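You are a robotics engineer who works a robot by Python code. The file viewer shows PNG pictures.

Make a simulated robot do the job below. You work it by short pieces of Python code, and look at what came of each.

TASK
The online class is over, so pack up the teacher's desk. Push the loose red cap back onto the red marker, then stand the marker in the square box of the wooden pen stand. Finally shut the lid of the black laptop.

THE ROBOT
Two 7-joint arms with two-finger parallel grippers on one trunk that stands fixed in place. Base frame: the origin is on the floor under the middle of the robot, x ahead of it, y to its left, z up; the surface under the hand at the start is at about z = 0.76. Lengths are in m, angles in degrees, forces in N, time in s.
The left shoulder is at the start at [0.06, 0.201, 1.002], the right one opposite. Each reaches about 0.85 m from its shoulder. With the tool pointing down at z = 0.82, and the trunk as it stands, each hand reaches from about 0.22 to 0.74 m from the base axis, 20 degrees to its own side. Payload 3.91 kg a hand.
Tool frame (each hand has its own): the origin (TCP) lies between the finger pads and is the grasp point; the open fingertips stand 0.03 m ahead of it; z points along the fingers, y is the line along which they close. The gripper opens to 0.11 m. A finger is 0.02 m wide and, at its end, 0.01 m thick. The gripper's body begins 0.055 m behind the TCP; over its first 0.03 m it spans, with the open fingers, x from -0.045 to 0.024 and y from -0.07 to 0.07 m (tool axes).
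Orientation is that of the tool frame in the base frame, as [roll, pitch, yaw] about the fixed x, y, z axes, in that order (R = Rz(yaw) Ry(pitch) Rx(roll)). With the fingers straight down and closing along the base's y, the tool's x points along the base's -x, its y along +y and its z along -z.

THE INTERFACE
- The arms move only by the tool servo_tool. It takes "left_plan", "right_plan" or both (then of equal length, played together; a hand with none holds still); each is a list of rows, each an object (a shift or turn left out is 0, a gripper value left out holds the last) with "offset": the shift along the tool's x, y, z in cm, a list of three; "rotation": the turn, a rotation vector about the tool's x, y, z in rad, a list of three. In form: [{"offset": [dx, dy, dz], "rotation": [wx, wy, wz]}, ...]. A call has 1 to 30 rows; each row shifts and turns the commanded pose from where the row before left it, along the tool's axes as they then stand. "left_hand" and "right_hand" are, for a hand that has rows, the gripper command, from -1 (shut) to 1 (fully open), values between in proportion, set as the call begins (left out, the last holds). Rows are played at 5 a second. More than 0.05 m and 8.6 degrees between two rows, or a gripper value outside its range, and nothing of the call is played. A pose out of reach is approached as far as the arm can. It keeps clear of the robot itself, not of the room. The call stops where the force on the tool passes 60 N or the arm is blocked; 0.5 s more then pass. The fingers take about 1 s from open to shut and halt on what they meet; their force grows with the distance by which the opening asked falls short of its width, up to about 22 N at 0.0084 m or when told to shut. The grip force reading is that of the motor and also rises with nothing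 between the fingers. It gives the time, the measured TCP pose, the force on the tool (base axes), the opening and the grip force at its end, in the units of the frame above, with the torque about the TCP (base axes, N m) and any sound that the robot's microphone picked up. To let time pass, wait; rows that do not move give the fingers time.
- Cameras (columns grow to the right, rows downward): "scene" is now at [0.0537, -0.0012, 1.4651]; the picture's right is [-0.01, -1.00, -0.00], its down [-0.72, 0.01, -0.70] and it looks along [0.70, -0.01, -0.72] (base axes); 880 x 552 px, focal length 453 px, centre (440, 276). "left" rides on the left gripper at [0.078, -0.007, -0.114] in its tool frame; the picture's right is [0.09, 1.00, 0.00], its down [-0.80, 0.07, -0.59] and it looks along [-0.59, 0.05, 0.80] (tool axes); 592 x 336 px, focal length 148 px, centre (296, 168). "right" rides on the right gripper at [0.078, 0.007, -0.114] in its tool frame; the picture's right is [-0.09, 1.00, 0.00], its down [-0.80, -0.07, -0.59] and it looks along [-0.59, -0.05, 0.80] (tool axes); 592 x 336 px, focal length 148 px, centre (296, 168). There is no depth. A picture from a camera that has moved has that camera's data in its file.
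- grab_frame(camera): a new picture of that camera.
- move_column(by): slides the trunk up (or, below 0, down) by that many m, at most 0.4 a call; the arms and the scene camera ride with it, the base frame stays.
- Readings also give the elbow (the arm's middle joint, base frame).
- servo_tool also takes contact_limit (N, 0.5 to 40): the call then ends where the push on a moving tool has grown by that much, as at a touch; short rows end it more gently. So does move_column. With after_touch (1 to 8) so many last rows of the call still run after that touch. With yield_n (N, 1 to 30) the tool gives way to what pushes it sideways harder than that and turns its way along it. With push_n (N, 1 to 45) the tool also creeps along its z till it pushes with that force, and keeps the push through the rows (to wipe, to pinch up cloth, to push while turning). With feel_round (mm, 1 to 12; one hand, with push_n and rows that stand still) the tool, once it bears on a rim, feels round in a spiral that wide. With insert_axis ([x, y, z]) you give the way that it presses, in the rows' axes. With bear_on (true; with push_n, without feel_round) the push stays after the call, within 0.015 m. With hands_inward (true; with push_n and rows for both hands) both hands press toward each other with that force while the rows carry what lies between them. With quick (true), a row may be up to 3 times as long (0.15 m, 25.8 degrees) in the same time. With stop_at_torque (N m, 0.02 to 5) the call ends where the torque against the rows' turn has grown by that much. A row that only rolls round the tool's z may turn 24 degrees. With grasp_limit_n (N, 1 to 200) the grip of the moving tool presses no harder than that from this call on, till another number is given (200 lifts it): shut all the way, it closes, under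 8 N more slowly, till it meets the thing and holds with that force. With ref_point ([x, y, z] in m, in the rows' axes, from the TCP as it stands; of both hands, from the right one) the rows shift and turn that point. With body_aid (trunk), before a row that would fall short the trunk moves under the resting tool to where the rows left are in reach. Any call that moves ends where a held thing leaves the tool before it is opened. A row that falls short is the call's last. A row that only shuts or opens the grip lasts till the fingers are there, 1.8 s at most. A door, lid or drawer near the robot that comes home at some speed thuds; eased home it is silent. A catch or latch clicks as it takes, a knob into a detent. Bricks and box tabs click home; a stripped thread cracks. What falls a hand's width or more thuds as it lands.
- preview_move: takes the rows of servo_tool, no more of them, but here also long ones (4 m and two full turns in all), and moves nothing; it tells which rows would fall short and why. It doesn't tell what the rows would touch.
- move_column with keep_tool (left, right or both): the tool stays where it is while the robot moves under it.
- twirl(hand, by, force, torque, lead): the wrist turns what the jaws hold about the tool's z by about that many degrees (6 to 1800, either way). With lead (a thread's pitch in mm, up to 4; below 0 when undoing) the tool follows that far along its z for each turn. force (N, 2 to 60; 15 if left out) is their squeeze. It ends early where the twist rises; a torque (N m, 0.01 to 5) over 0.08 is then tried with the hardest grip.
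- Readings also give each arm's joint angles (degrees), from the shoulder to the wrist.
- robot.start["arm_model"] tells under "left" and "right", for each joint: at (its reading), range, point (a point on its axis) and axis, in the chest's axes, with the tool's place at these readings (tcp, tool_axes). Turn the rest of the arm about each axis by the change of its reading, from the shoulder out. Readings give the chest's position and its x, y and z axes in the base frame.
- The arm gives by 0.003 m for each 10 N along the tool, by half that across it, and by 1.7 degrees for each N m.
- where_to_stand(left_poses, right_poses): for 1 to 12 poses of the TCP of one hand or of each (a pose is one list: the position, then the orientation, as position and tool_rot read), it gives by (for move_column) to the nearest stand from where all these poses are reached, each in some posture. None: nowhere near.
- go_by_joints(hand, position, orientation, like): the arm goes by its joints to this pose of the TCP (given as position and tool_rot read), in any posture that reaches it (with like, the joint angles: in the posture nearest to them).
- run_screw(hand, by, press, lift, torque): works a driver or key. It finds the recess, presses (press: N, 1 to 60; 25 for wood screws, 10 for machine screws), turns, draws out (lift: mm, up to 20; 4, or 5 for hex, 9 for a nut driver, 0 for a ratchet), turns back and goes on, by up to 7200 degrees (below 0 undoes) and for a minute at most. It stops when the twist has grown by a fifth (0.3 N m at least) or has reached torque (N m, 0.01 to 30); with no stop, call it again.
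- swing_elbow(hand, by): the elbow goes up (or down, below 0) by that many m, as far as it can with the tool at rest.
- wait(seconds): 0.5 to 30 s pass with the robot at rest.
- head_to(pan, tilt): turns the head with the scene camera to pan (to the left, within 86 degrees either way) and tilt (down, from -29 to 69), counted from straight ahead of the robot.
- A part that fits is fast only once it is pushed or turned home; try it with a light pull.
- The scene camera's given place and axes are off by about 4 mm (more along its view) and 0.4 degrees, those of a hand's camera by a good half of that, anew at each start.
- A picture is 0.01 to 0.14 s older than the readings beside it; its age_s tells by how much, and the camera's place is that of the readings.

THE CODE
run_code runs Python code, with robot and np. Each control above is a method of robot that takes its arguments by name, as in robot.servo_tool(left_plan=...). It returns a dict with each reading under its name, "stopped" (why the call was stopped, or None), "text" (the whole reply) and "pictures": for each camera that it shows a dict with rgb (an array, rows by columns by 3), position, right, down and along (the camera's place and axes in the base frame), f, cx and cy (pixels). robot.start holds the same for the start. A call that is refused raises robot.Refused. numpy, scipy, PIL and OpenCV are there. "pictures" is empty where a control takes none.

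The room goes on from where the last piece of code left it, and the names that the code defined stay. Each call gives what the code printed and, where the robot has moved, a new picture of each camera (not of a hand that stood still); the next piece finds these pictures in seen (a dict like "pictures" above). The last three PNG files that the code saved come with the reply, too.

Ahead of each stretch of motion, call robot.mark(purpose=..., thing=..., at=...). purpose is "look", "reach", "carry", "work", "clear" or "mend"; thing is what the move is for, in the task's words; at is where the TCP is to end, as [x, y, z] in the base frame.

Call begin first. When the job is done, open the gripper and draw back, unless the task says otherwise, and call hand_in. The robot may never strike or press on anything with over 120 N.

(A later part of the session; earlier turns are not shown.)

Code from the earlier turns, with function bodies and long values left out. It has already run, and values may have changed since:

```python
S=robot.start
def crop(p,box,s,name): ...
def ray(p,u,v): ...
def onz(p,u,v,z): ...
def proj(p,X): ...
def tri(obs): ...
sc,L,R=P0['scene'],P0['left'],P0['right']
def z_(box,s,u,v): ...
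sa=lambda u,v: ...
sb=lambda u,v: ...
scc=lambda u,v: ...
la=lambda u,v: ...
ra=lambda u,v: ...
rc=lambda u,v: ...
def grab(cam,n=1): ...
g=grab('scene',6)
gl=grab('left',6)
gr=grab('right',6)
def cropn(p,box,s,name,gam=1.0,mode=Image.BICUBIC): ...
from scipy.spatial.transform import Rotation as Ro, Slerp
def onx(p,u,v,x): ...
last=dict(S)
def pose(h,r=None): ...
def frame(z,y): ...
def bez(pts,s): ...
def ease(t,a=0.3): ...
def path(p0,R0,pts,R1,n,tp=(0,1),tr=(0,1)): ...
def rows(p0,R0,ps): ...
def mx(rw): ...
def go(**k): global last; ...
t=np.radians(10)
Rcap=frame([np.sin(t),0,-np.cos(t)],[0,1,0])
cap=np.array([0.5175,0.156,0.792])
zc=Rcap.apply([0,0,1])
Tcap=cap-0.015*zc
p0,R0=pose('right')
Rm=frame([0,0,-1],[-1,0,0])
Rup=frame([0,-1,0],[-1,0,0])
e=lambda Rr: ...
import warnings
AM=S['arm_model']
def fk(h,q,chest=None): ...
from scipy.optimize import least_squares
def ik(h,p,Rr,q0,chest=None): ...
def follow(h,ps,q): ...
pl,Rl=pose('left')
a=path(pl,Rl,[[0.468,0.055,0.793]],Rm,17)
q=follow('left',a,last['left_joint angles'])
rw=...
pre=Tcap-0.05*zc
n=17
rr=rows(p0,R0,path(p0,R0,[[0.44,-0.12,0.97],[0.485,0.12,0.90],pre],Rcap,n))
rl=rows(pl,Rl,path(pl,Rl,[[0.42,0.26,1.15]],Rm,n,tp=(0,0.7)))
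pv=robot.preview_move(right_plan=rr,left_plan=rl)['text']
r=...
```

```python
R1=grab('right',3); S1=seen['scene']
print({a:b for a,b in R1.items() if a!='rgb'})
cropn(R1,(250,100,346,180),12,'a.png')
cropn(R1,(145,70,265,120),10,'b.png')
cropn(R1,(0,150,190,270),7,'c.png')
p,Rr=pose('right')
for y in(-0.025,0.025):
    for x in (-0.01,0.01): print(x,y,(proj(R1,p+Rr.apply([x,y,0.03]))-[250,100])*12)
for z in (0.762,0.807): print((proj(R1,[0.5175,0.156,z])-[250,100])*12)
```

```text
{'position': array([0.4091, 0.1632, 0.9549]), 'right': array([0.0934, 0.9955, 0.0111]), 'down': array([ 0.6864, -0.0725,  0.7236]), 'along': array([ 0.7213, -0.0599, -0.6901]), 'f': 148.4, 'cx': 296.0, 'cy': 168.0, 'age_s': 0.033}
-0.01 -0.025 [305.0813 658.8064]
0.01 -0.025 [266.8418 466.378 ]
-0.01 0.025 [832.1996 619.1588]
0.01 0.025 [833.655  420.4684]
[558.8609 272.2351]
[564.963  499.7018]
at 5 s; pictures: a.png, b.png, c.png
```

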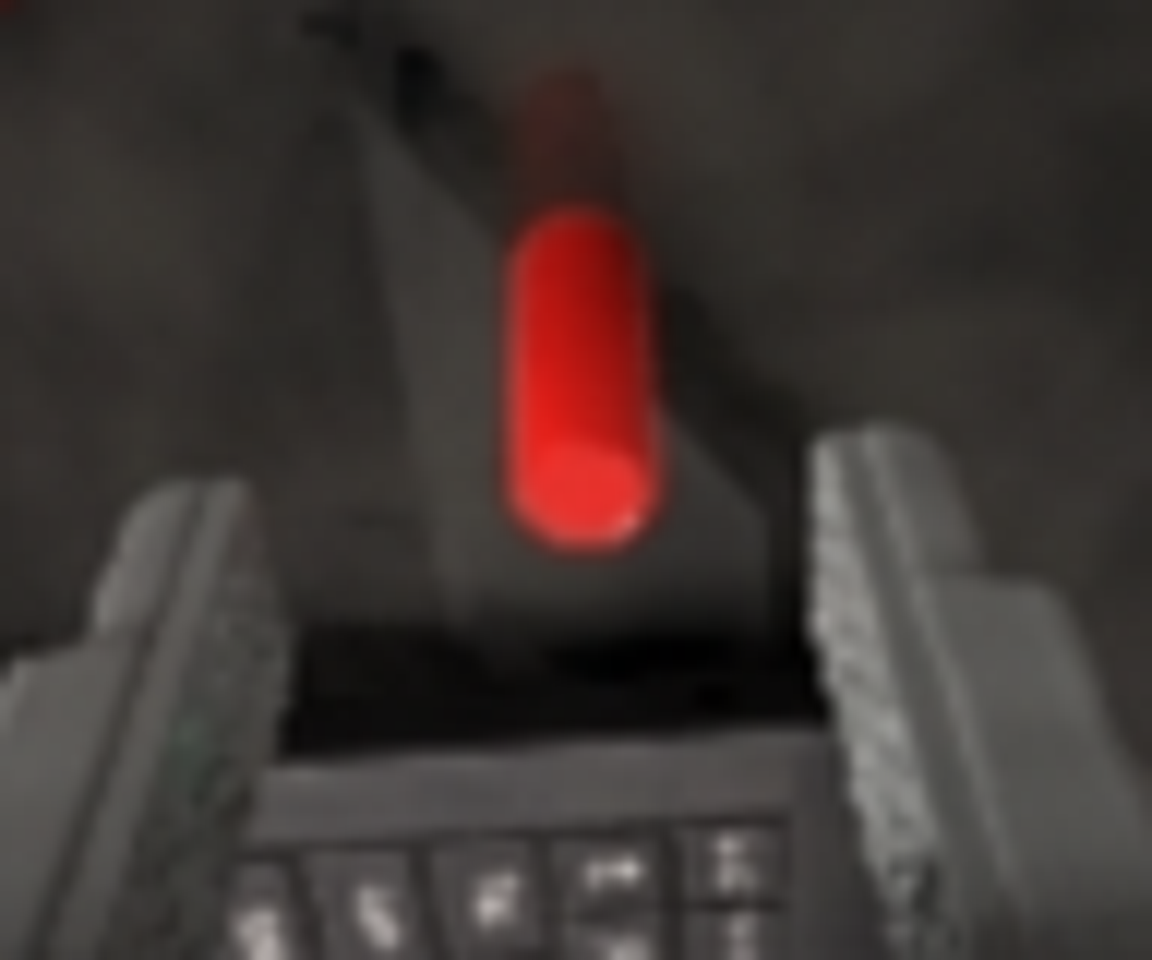

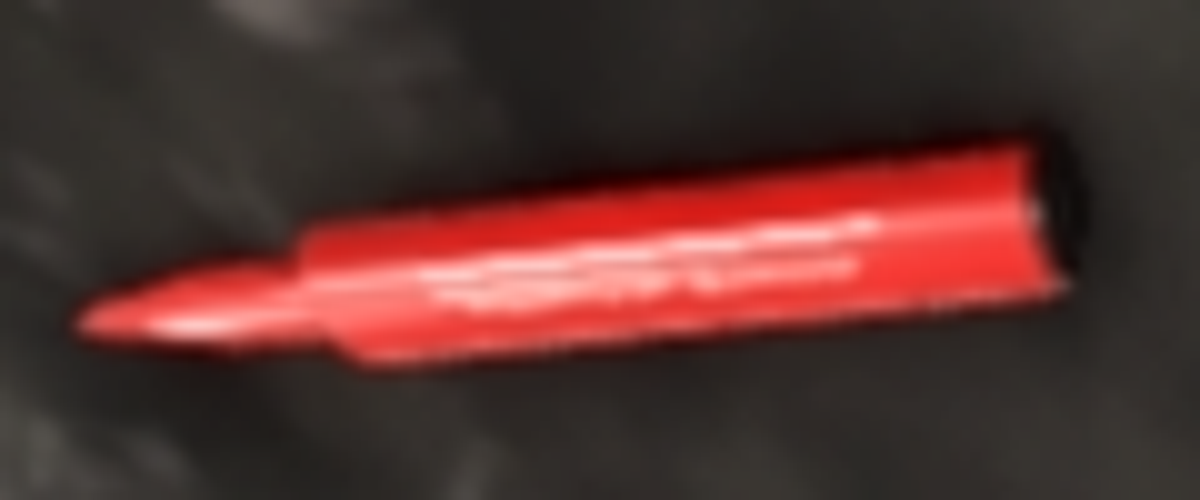

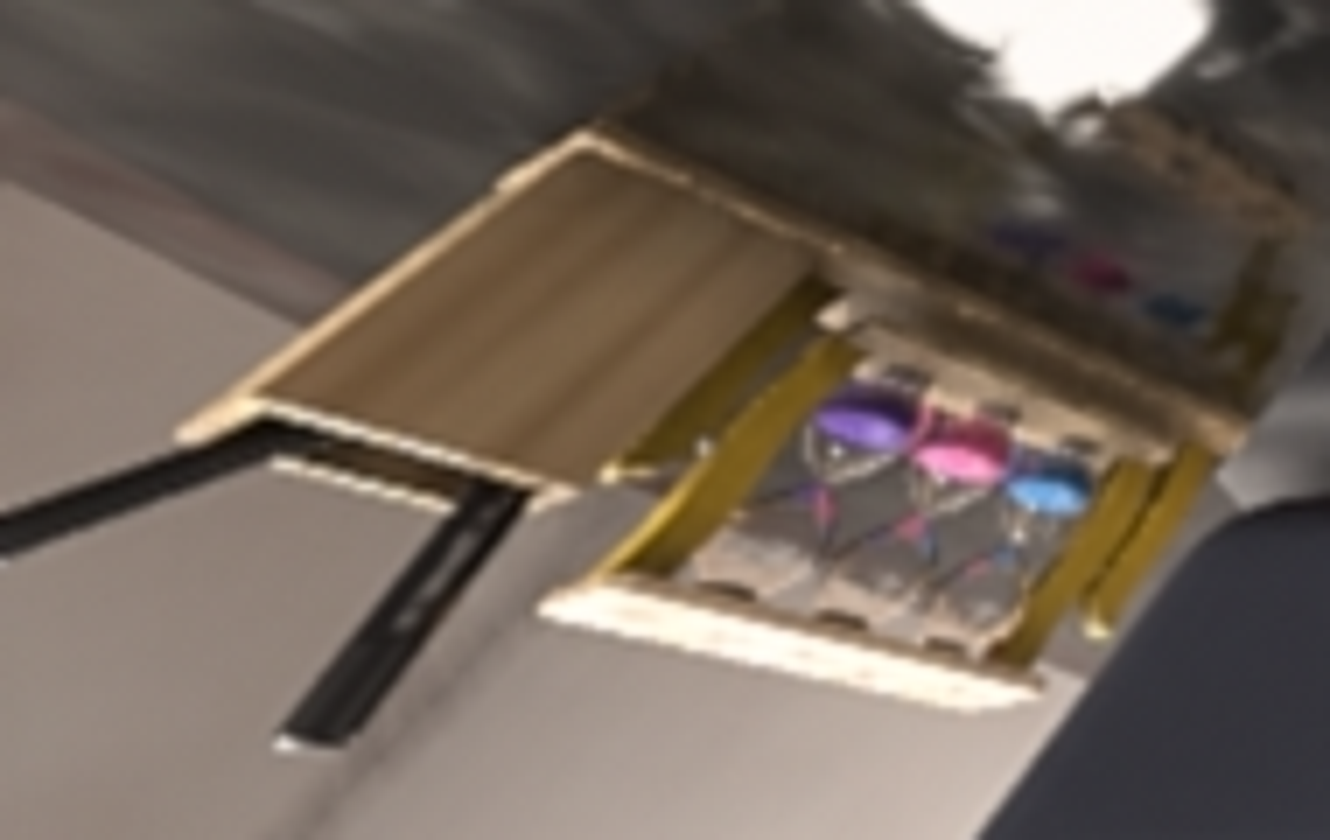

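```python
L1=grab('left',3)
cropn(L1,(246,110,342,190),12,'a.png')
p,Rr=pose('left')
for y in(-0.025,0.025):
    for x in (-0.01,0.01): print(x,y,(proj(L1,p+Rr.apply([x,y,0.03]))-[246,110])*12)
st1=dict(last)
```

```text
-0.01 -0.025 [319.791  513.0592]
0.01 -0.025 [318.588  315.2103]
-0.01 0.025 [846.5005 552.9428]
0.01 0.025 [884.6818 361.314 ]
at 5 s; pictures: a.png
```

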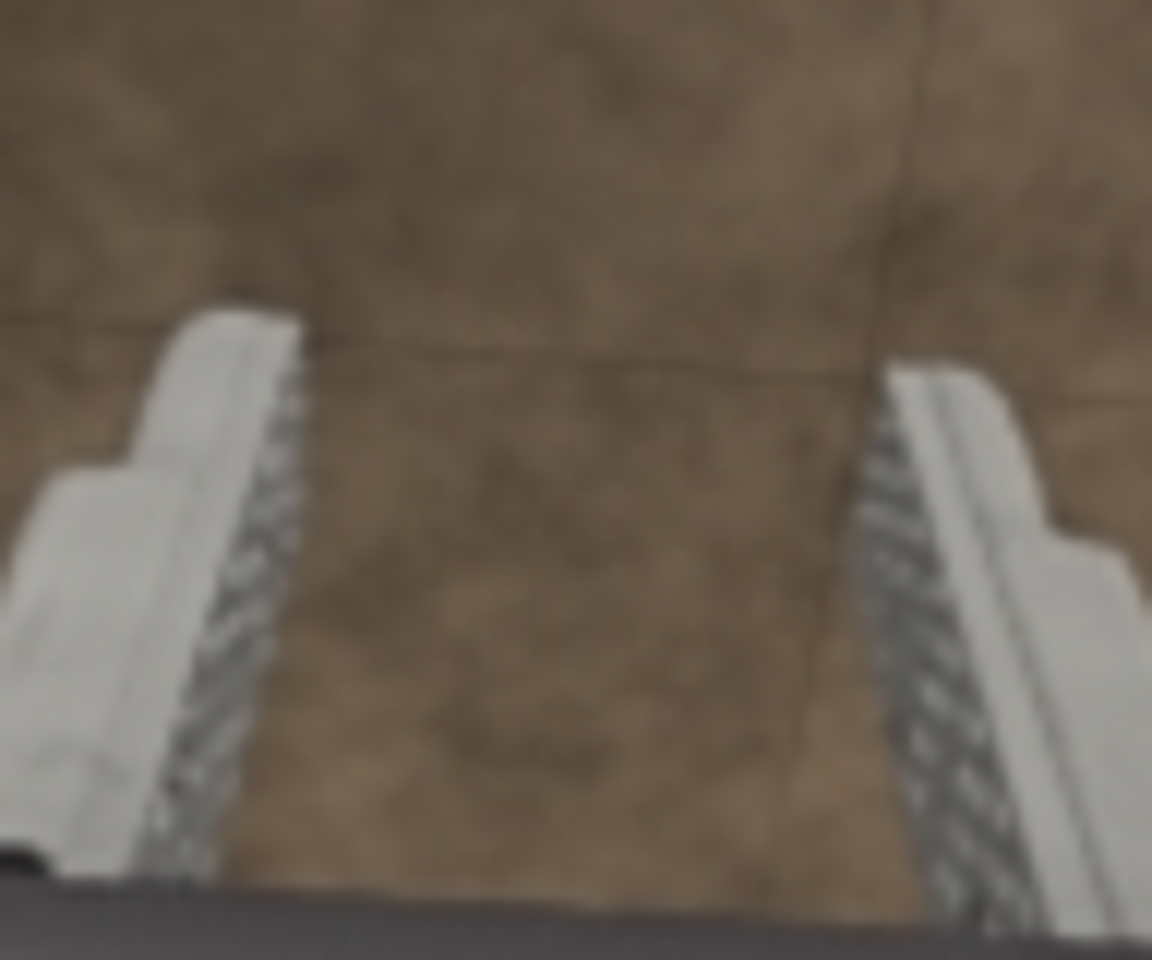

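```python
for nm,ps_ in (('scene',[sc,S1,g]),('left',[L,L1,gl]),('right',[R,R1,gr])):
    for q in ps_: q['name']=nm
def corr(p,c):
    M=np.c_[p['right'],p['down'],p['along']]
    M2=M@Ro.from_rotvec(c[3:]).as_matrix()
    q=dict(p);q['position']=np.array(p['position'])+M@c[:3];q['right'],q['down'],q['along']=M2.T;return q
r1a=lambda u,v:(R1,)+z_((250,100),12,u,v)
r1b=lambda u,v:(R1,)+z_((145,70),10,u,v)
r1c=lambda u,v:(R1,)+z_((0,150),7,u,v)
l1a=lambda u,v:(L1,)+z_((246,110),12,u,v)
PT={'tip':[sa(1033,507),la(152,211),ra(172,216),r1b(78,328)],
'shoulder':[sa(872,509),la(272,219),ra(297,205),r1b(328,298)],
'butt':[sa(460,515),la(555,243),ra(595,178),r1b(1048,218)],
'captop':[(sc,334+335/24,338+260/24),la(699,452),ra(778,368),r1a(585,497)],
'capbot':[sa(253,350),la(693,398),ra(694,318),r1a(576,258)],
'lapfn':[scc(942,945),la(140,548),ra(85,563)],
'bnl':[sb(606,660),rc(402,395),r1c(250,402)],
'bnr':[sb(772,608),rc(240,462),r1c(175,438)],
'bfr':[sb(644,454),rc(352,618)],
'bfl':[sb(485,500),rc(500,555),r1c(580,490)],
'basenl':[sb(527,885),rc(440,215),r1c(585,135)],
'pen1':[sb(583,325),rc(437,715),r1c(315,742)]}
KN=[]
p,Rr=pose('right',st1);gp=st1['right_finger_gap']/2
for (x,y),uv in {(0.0085,-gp):(248,482),(-0.0085,-gp):(295,640),(0.0085,gp):(815,438),(-0.0085,gp):(812,610)}.items(): KN.append((p+Rr.apply([x,y,0.03]),r1a(*uv)))
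p,Rr=pose('left',st1);gp=st1['left_finger_gap']/2
for (x,y),uv in {(0.0085,-gp):(303,322),(-0.0085,-gp):(305,500),(0.0085,gp):(886,368),(-0.0085,gp):(848,530)}.items(): KN.append((p+Rr.apply([x,y,0.03]),l1a(*uv)))
def bundle(verbose=True):
    names=list(PT);X0=np.array([tri(PT[k])[0] for k in names]);cams=['scene','left','right']
    sig=np.r_[[.003,.003,.005]+[np.radians(.3)]*3,([.002]*3+[np.radians(.2)]*3)*2]
    def f(x):
        C={c:x[6*i:6*i+6] for i,c in enumerate(cams)};X=x[18:].reshape(-1,3);res=list(x[:18]/sig)
        for k,Xk in zip(names,X):
            for p,u,v in PT[k]: res+=list((proj(corr(p,C[p['name']]),Xk)-[u,v])/0.5)
        for Xk,(p,u,v) in KN: res+=list((proj(corr(p,C[p['name']]),Xk)-[u,v])/0.7)
        return np.array(res)
    s=least_squares(f,np.r_[np.zeros(18),X0.ravel()],x_scale=0.001,loss='soft_l1')
    C={c:s.x[6*i:6*i+6] for i,c in enumerate(cams)};X=dict(zip(names,s.x[18:].reshape(-1,3)))
    if verbose:
        print('rms',np.sqrt(np.mean(s.fun[18:]**2)))
        for c in cams: print(c,C[c][:3],np.degrees(C[c][3:]))
        for k in X: print(k,X[k])
    return C,X
C,X=bundle()
def cg(cam,n=2):
    p=grab(cam,n);p['name']=cam;q=corr(p,C[cam]);q['raw']=p;return q
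```

```text
rms 0.5007691057155044
scene [-0.0011 -0.0004  0.0017] [-0.028  -0.1418  0.3913]
left [0.0004 0.0011 0.002 ] [0.3459 0.095  0.0874]
right [ 0.0023 -0.0006  0.0002] [-0.2445 -0.2916 -0.0999]
tip [ 0.4702 -0.0187  0.7667]
shoulder [0.4688 0.0173 0.77  ]
butt [0.4684 0.1069 0.7705]
captop [0.5201 0.1593 0.8041]
capbot [0.5189 0.1591 0.7582]
lapfn [ 0.586  -0.0368  0.7734]
bnl [ 0.5755 -0.2474  0.8404]
bnr [ 0.5894 -0.2885  0.8404]
bfr [ 0.6385 -0.2704  0.8408]
bfl [ 0.6245 -0.2305  0.8395]
basenl [ 0.5706 -0.2434  0.7642]
pen1 [ 0.6294 -0.2431  0.8933]
at 5 s; pictures: none, as the robot has not moved
```

```python
cap=np.array([0.5197,0.159,0.790]);Tcap=cap-0.015*zc
p0,R0=pose('right')
robot.mark(purpose='reach',thing='red cap',at=[float(x) for x in Tcap])
r=go(right_plan=rows(p0,R0,path(p0,R0,[Tcap-0.03*zc,Tcap],Rcap,6)))
if not r['stopped'] and np.linalg.norm(pose('right')[0]-Tcap)<0.002:
    r=go(right_plan=[{}],right_hand=-1)
    st_cap=dict(last)
R2=cg('right');cropn(R2,(250,110,346,190),12,'a.png')
```

```text
t: 6.2
left_position: [0.4184, 0.2611, 1.1511]
left_tool_rot: [179.9, 0.1, -90.1]
left_contact_force: [0.5, -0.1, 0.4]
left_moment: [0.01, 0.01, 0.02]
left_finger_gap: 0.05
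left_grasp_force: 0.1
left_joint angles: [-26.7, 9.0, -19.1, 77.9, -17.0, 96.0, 96.1]
left_elbow: [0.1013, 0.2949, 1.3243]
right_position: [0.5202, 0.1573, 0.8076]
right_tool_rot: [179.7, 10.2, -179.9]
right_contact_force: [0.7, 0.4, -0.3]
right_moment: [-0.03, -0.03, 0.01]
right_finger_gap: 0.0497
right_grasp_force: 0.0
right_joint angles: [-37.2, 71.6, 3.1, 63.6, -31.4, 53.4, 57.2]
right_elbow: [0.312, -0.0547, 1.1656]
right joints allow a turn about the tool's z of: [150.0, -240.0]
trunk travel left (down, up): [-0.446, 0.144]
chest position: [0.0012, 0.0018, 1.0012]
chest axes: [[1.0, 0.0, -0.0019], [0.0, 1.0, -0.0011], [0.0019, 0.0011, 1.0]]
head pan, tilt: [-0.7, 45.8]
at 6 s; pictures: scene, right, a.png
```

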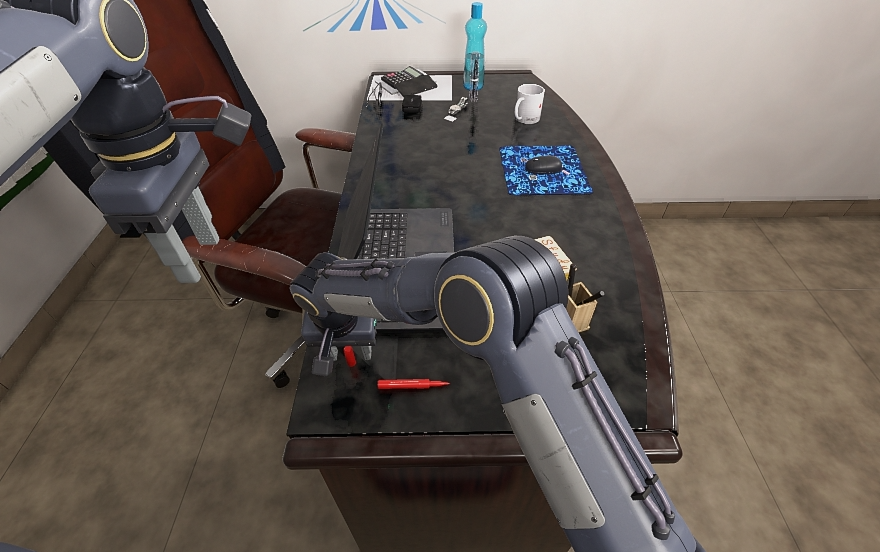

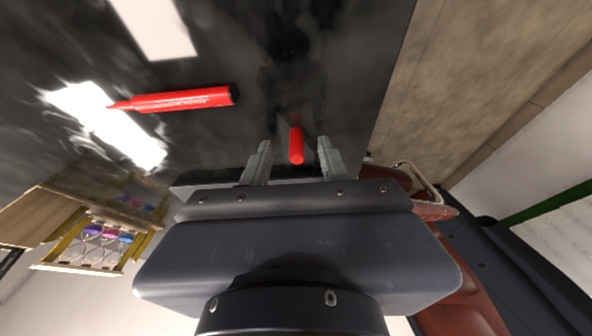

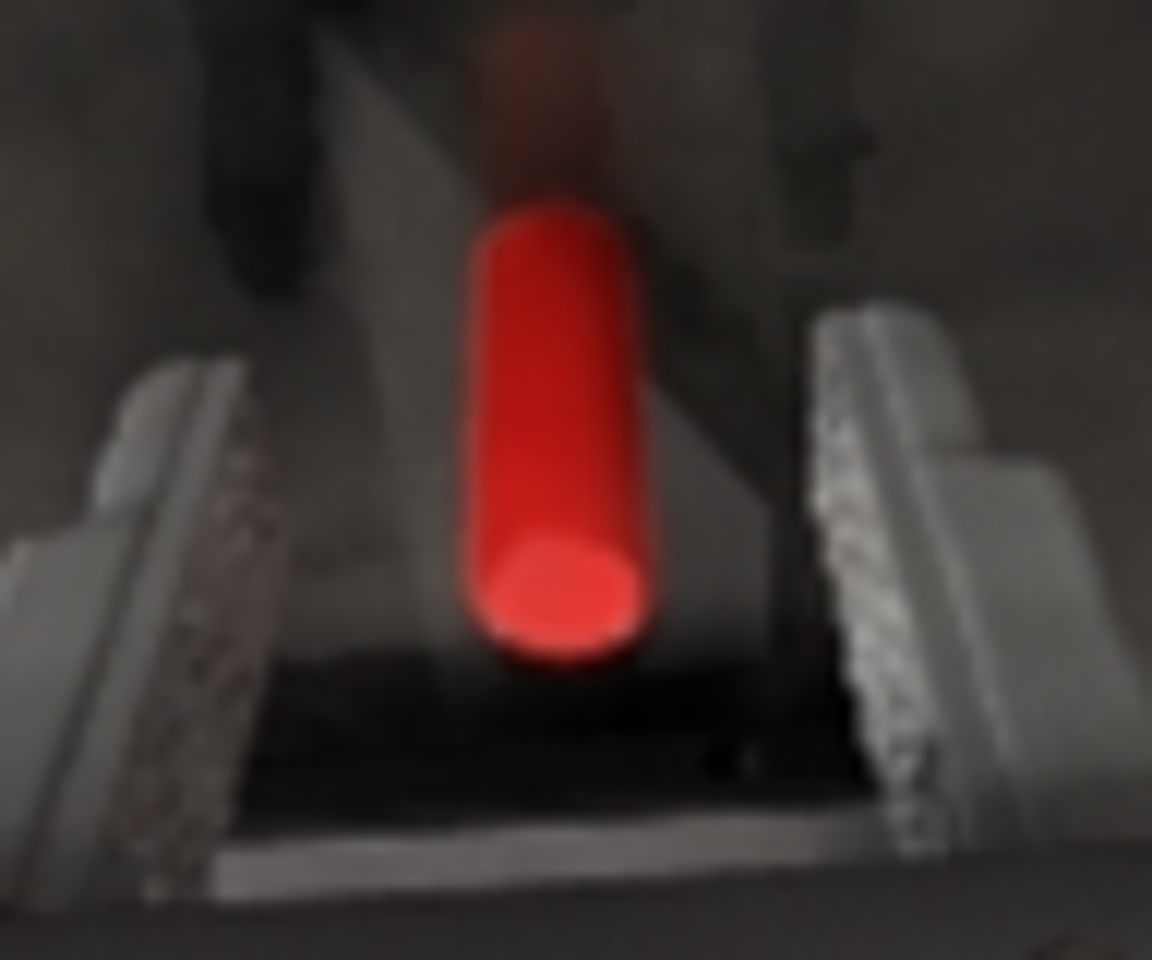

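```python
r2a=lambda u,v:(R2['raw'],)+z_((250,110),12,u,v)
PT['captop'].append(r2a(560,598));PT['capbot'].append(r2a(551,258))
C,X=bundle()
def compose(p,Rr,rw):
    for r in rw:
        p=p+Rr.apply(np.array(r.get('offset',[0,0,0]))/100);Rr=Rr*Ro.from_rotvec(r.get('rotation',[0,0,0]))
    return p,Rr
cmd={'left':(np.array([0.42,0.26,1.15]),Rm),'right':compose(pre,Rcap,rows(p0,R0,path(p0,R0,[Tcap-0.03*zc,Tcap],Rcap,6)))}
print(cmd['right'][0],e(cmd['right'][1]))
def go(show=None,**k):
    global last
    r=robot.servo_tool(**k); last={**last,**r}
    hs=[h for h in('left','right') if h+'_plan' in k]
    for h in hs: cmd[h]=pose(h) if r['stopped'] else compose(*cmd[h],k[h+'_plan'])
    other=[h for h in('left','right') if h not in hs and not show]
    print('\n'.join(l for l in r['text'].split('\n') if not any(l.startswith(x) for x in other+['chest axes','head pan','trunk travel'])))
    for h in hs: print('cmd',h,cmd[h][0],np.round(e(cmd[h][1]),1))
    print('stopped:',r['stopped'],'\n')
    return r
```

```text
rms 0.5937074744125085
scene [-0.0009 -0.0004  0.0008] [-0.0522 -0.14    0.403 ]
left [0.0003 0.0012 0.0017] [0.3446 0.111  0.1108]
right [ 0.0025 -0.0004  0.0003] [-0.1767 -0.3762 -0.0502]
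tip [ 0.47   -0.0189  0.7664]
shoulder [0.4686 0.0172 0.7697]
butt [0.4684 0.1068 0.7698]
captop [0.5217 0.1601 0.801 ]
capbot [0.5201 0.1599 0.755 ]
lapfn [ 0.5864 -0.037   0.7722]
bnl [ 0.575  -0.2478  0.8403]
bnr [ 0.5889 -0.2889  0.8403]
bfr [ 0.6379 -0.2708  0.8407]
bfl [ 0.624  -0.2309  0.8394]
basenl [ 0.5701 -0.2438  0.7641]
pen1 [ 0.629  -0.2435  0.8931]
[0.5193 0.1594 0.8063] [np.float64(179.80129872069526), np.float64(10.201369797714978), np.float64(-179.600462112581)]
at 6 s; pictures: none, as the robot has not moved
```

```python
def plan(h,pts,R1,n,**k): return rows(*cmd[h],path(*cmd[h],pts,R1,n,**k))
T=cmd['right'][0]+[-0.001,0.001,-0.003]
robot.mark(purpose='reach',thing='red cap',at=[float(x) for x in T])
r=go(right_plan=plan('right',[T],Rcap,1)+[{},{},{}],right_hand=-1)
st_cap=dict(last)
R3=cg('right');cropn(R3,(250,110,346,190),12,'a.png')
```

```text
t: 7.1
right_position: [0.5188, 0.1581, 0.804]
right_tool_rot: [179.9, 10.1, 179.9]
right_contact_force: [0.5, -0.3, -0.2]
right_mean force: [-0.08, 0.07, 0.12]
right_moment: [0.01, 0.01, 0.02]
right_finger_gap: 0.0146
right_grasp_force: 22.1
right_joint angles: [-36.6, 72.1, 4.4, 63.4, -33.0, 53.8, 58.4]
right_elbow: [0.3177, -0.0574, 1.1638]
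right joints allow a turn about the tool's z of: [150.0, -240.0]
chest position: [0.0012, 0.0018, 1.0009]
cmd right [0.5183 0.1604 0.8033] [180.  10. 180.]
stopped: None
at 7 s; pictures: scene, right, a.png
```

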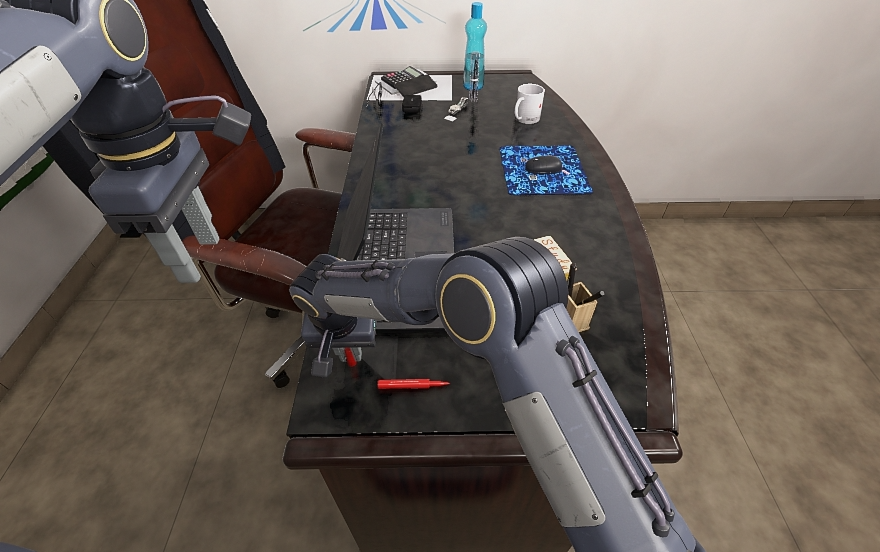

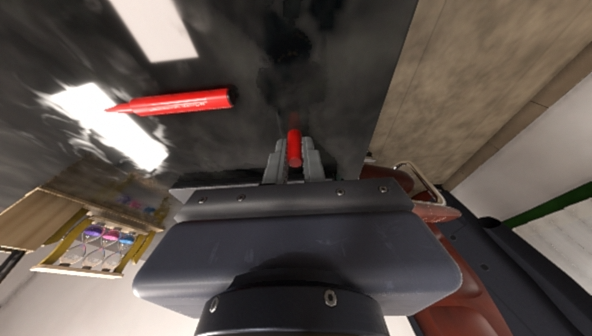

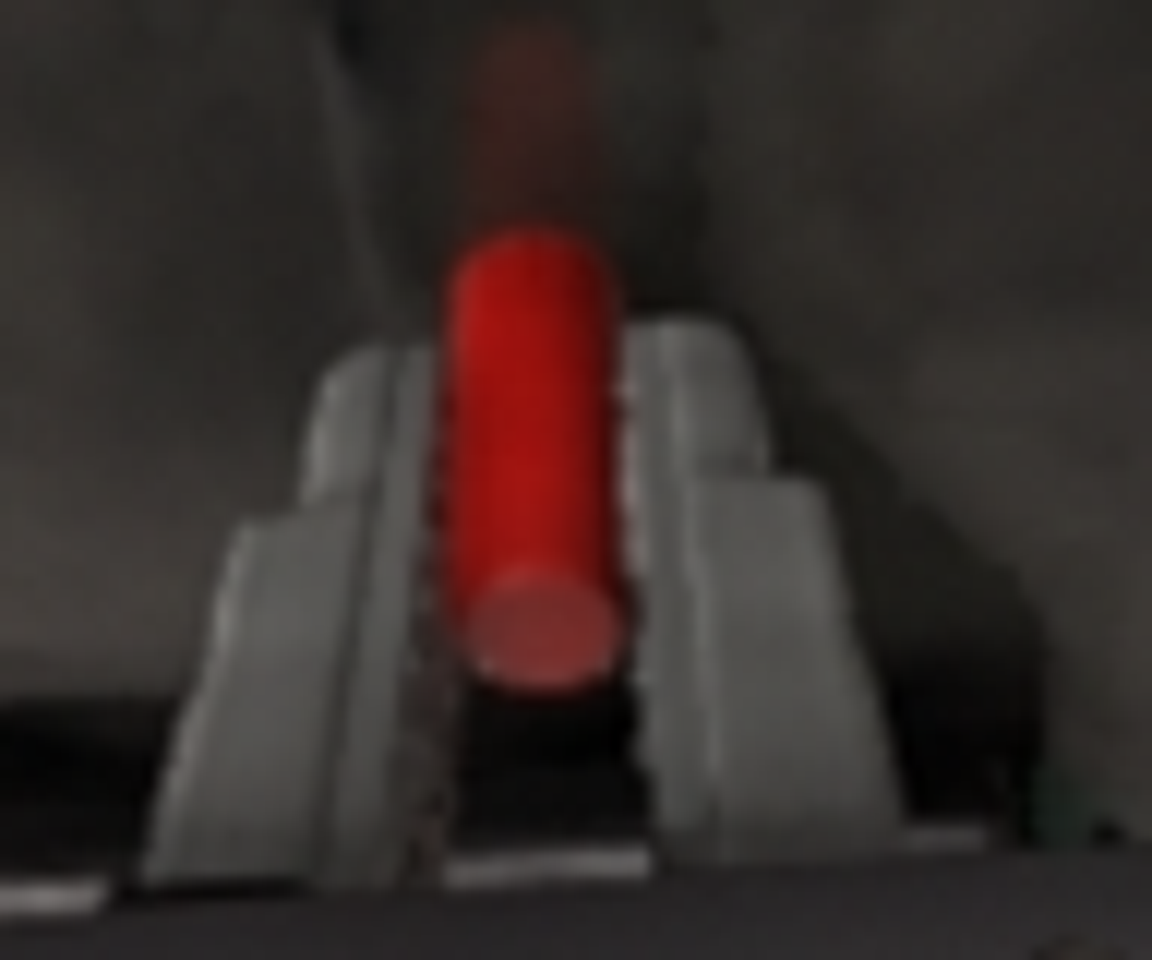

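```python
n=19
Tw=np.array([0.45,-0.16,1.0])
preL=np.array([0.4686,0.045,0.835])
rr=plan('right',[[0.505,0.16,0.88],[0.46,-0.10,0.88],Tw],Rcap,n,tp=(0,0.85))
rl=plan('left',[[0.44,0.20,1.02],[0.4686,0.045,0.93],preL],Rm,n,tp=(0.2,1))
print(mx(rr),mx(rl))
pv=robot.preview_move(right_plan=rr,left_plan=rl)['text'];print(pv)
if pv.startswith('every'):
    robot.mark(purpose='reach',thing='red marker',at=[0.4686,0.045,0.791])
    r=go(right_plan=rr,left_plan=rl)
    L2=cg('left');cropn(L2,(246,60,346,190),8,'a.png')
    for k in('tip','shoulder','butt'):print(k,(proj(L2,X[k])-[246,60])*8)
```

```text
(np.float64(4.2), np.float64(0.0)) (np.float64(4.12), np.float64(0.0))
every row is in reach
t: 12.1
left_position: [0.4676, 0.0448, 0.8338]
left_tool_rot: [180.0, 0.1, -90.1]
left_contact_force: [-0.1, 0.3, 0.6]
left_moment: [0.0, 0.03, -0.01]
left_finger_gap: 0.05
left_grasp_force: 0.2
left_joint angles: [-31.6, 47.8, -14.3, 95.7, -11.5, 45.4, 119.8]
left_elbow: [0.2726, 0.1542, 1.2612]
right_position: [0.449, -0.1605, 0.9992]
right_tool_rot: [179.9, 10.1, 179.9]
right_contact_force: [0.3, 0.8, -0.1]
right_moment: [0.03, 0.02, 0.0]
right_finger_gap: 0.0146
right_grasp_force: 22.2
right_joint angles: [-14.6, 16.1, 3.0, 102.8, -26.6, 59.8, 29.1]
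right_elbow: [0.153, -0.2899, 1.3166]
left joints allow a turn about the tool's z of: [330.0, -110.0]
right joints allow a turn about the tool's z of: [150.0, -210.0]
chest position: [0.0022, -0.0008, 1.002]
cmd left [0.4686 0.045  0.835 ] [180.   0. -90.]
cmd right [ 0.45 -0.16  1.  ] [180.  10. 180.]
stopped: None 

tip [418.8634 108.3529]
shoulder [405.5906 404.5751]
butt [365.2937 893.5029]
at 12 s; pictures: scene, right, left, a.png
```

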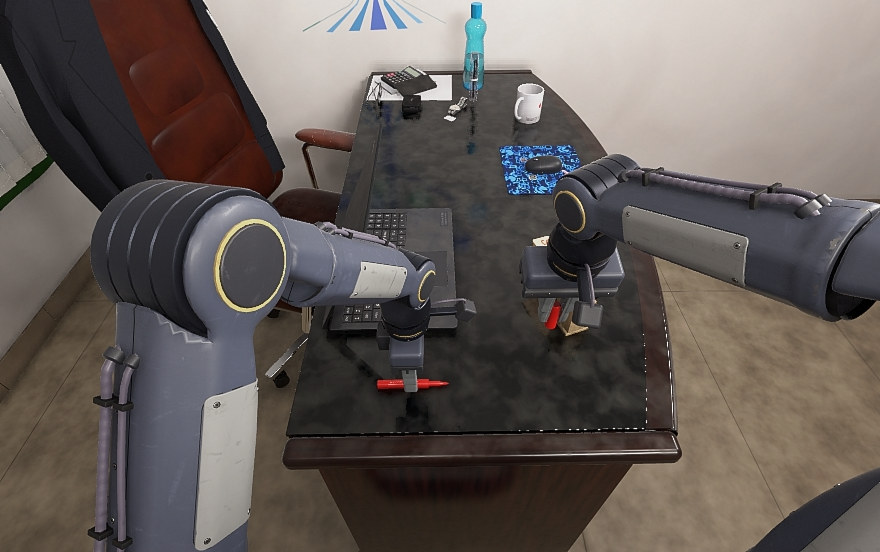

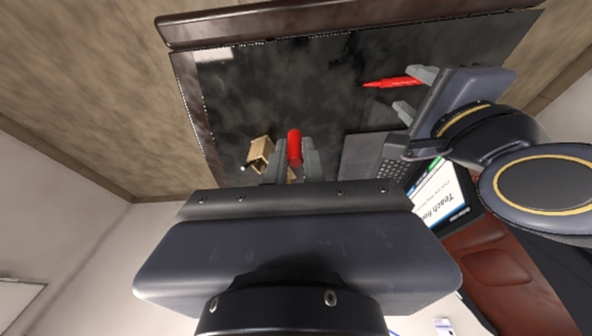

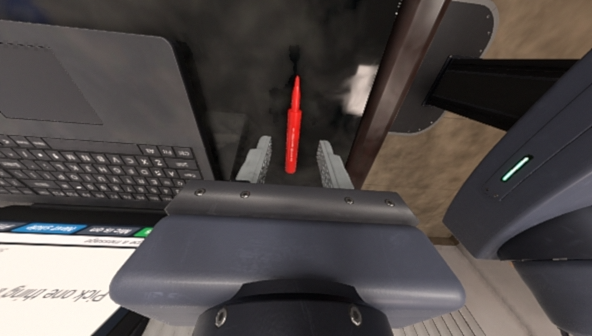

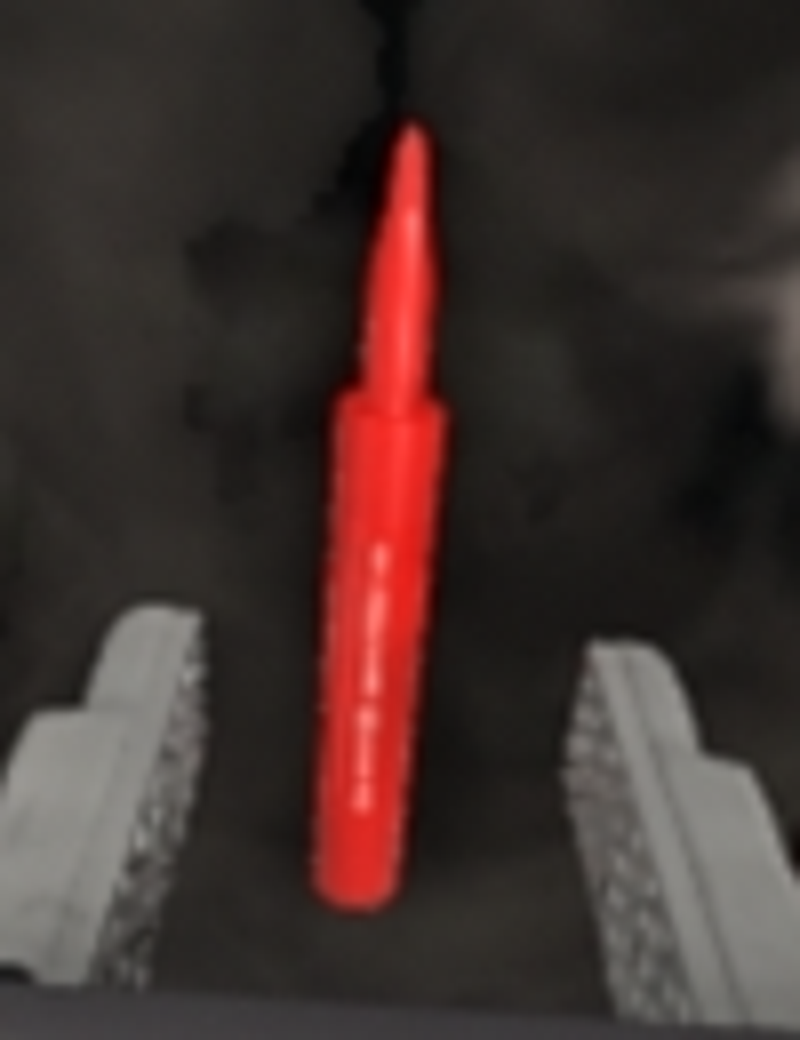

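```python
l2a=lambda u,v:(L2['raw'],)+z_((246,60),8,u,v)
PT['tip'].append(l2a(413,120));PT['shoulder'].append(l2a(392,402));PT['butt'].append(l2a(356,882))
C,X=bundle()
TL=np.array([0.4705,0.045,0.7925])
robot.mark(purpose='reach',thing='red marker',at=[float(x) for x in TL])
r=go(left_plan=plan('left',[TL+[0,0,0.025],TL],Rm,6))
if not r['stopped'] and np.linalg.norm(r['left_contact_force'])<4:
    r=go(left_plan=[{}],left_hand=-1)
    st_m=dict(last)
L3=cg('left');cropn(L3,(246,50,346,200),7,'a.png')
```

```text
rms 0.6310305934112782
scene [-0.001  -0.0003  0.0021] [-0.043  -0.1405  0.3844]
left [0.0006 0.001  0.0004] [0.2086 0.1329 0.0923]
right [ 0.0028 -0.0008  0.0017] [-0.2403 -0.3882 -0.0591]
tip [ 0.4706 -0.0182  0.7661]
shoulder [0.4699 0.017  0.7683]
butt [0.4698 0.1066 0.7676]
captop [0.5228 0.1602 0.7998]
capbot [0.5212 0.1601 0.7535]
lapfn [ 0.5874 -0.0371  0.7712]
bnl [ 0.5759 -0.2478  0.8395]
bnr [ 0.5898 -0.2888  0.8395]
bfr [ 0.639  -0.2708  0.8398]
bfl [ 0.6249 -0.2308  0.8386]
basenl [ 0.571  -0.2438  0.7632]
pen1 [ 0.6299 -0.2434  0.8923]
t: 13.5
left_position: [0.4676, 0.0455, 0.7935]
left_tool_rot: [179.9, 0.1, -90.1]
left_contact_force: [0.8, 0.2, 0.3]
left_moment: [-0.01, 0.02, 0.01]
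left_finger_gap: 0.05
left_grasp_force: 0.1
left_joint angles: [-30.0, 52.8, -14.6, 96.0, -11.3, 39.8, 119.4]
left_elbow: [0.294, 0.1451, 1.2389]
left joints allow a turn about the tool's z of: [330.0, -110.0]
chest position: [0.0023, -0.0009, 1.002]
cmd left [0.4705 0.045  0.7925] [180.   0. -90.]
stopped: None 

t: 14.7
left_position: [0.4681, 0.0463, 0.7945]
left_tool_rot: [179.8, 0.2, -90.1]
left_contact_force: [0.7, -0.7, 1.9]
left_mean force: [-0.12, -0.21, 0.75]
left_moment: [-0.03, -0.01, -0.01]
left_finger_gap: 0.014
left_grasp_force: 22.1
left_joint angles: [-30.0, 52.8, -14.6, 96.0, -11.3, 40.0, 119.4]
left_elbow: [0.294, 0.1451, 1.2389]
left joints allow a turn about the tool's z of: [330.0, -110.0]
chest position: [0.0022, -0.0009, 1.002]
cmd left [0.4705 0.045  0.7925] [180.   0. -90.]
stopped: None
at 15 s; pictures: scene, left, a.png
```

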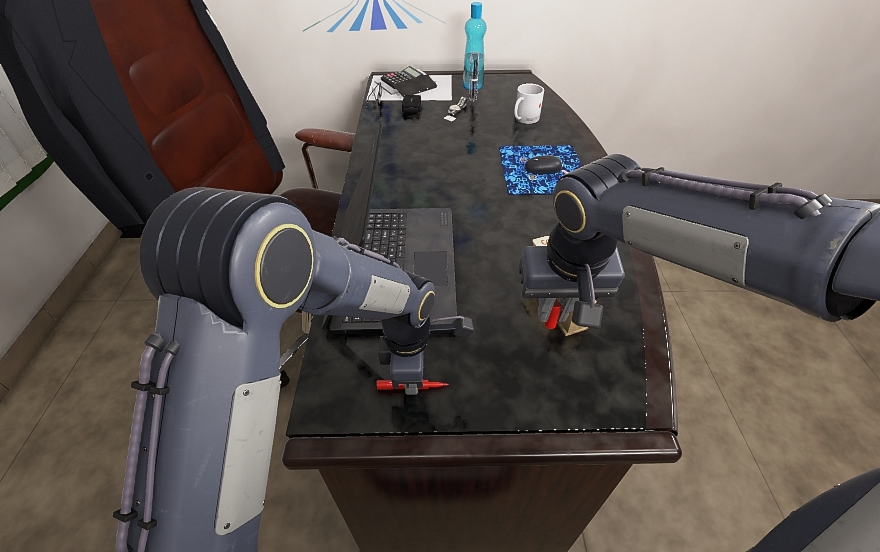

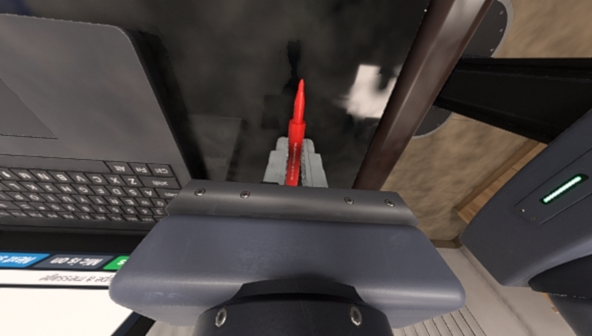

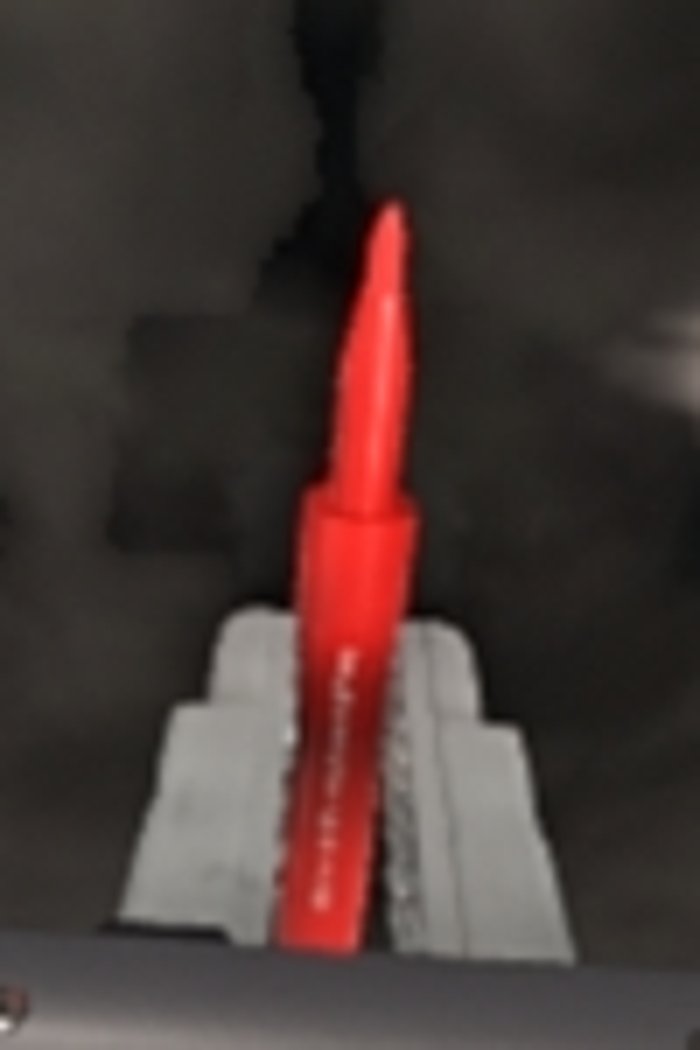

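```python
TU=np.array([0.452,-0.134,0.872])
rl=plan('left',[[0.47,0.045,0.89],[0.455,-0.05,0.872],TU],Rup,18,tr=(0.08,1))
print(mx(rl))
pv=robot.preview_move(left_plan=rl)['text'];print(pv)
if pv.startswith('every'):
    robot.mark(purpose='carry',thing='red marker',at=[float(x) for x in TU])
    r=go(left_plan=rl,show=True)
    L4=cg('left');R4=cg('right');S4=cg('scene')
    cropn(L4,(246,0,356,150),7,'a.png');cropn(R4,(256,85,346,175),11,'b.png');cropn(S4,(480,290,600,410),8,'c.png')
```

```text
(np.float64(1.97), np.float64(7.76))
every row is in reach
t: 18.8
left_position: [0.4505, -0.1325, 0.871]
left_tool_rot: [142.4, -89.6, -52.5]
left_contact_force: [0.3, 1.1, 0.2]
left_moment: [-0.02, -0.02, 0.02]
left_finger_gap: 0.014
left_grasp_force: 21.8
left_joint angles: [29.3, 88.5, 56.2, 97.5, 26.5, 23.1, 50.6]
left_elbow: [0.3544, 0.3595, 0.9543]
right_position: [0.449, -0.1603, 0.9997]
right_tool_rot: [179.9, 10.1, 179.9]
right_contact_force: [0.7, -0.2, 1.4]
right_moment: [0.02, 0.0, 0.0]
right_finger_gap: 0.0146
right_grasp_force: 22.5
right_joint angles: [-14.6, 16.1, 3.0, 102.8, -26.6, 59.9, 29.1]
right_elbow: [0.153, -0.2899, 1.3166]
left joints allow a turn about the tool's z of: [290.0, -150.0]
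chest position: [0.0023, -0.0005, 1.002]
cmd left [ 0.452 -0.134  0.872] [ 90. -90.   0.]
stopped: None
at 19 s; pictures: scene, left, a.png, b.png, c.png
```

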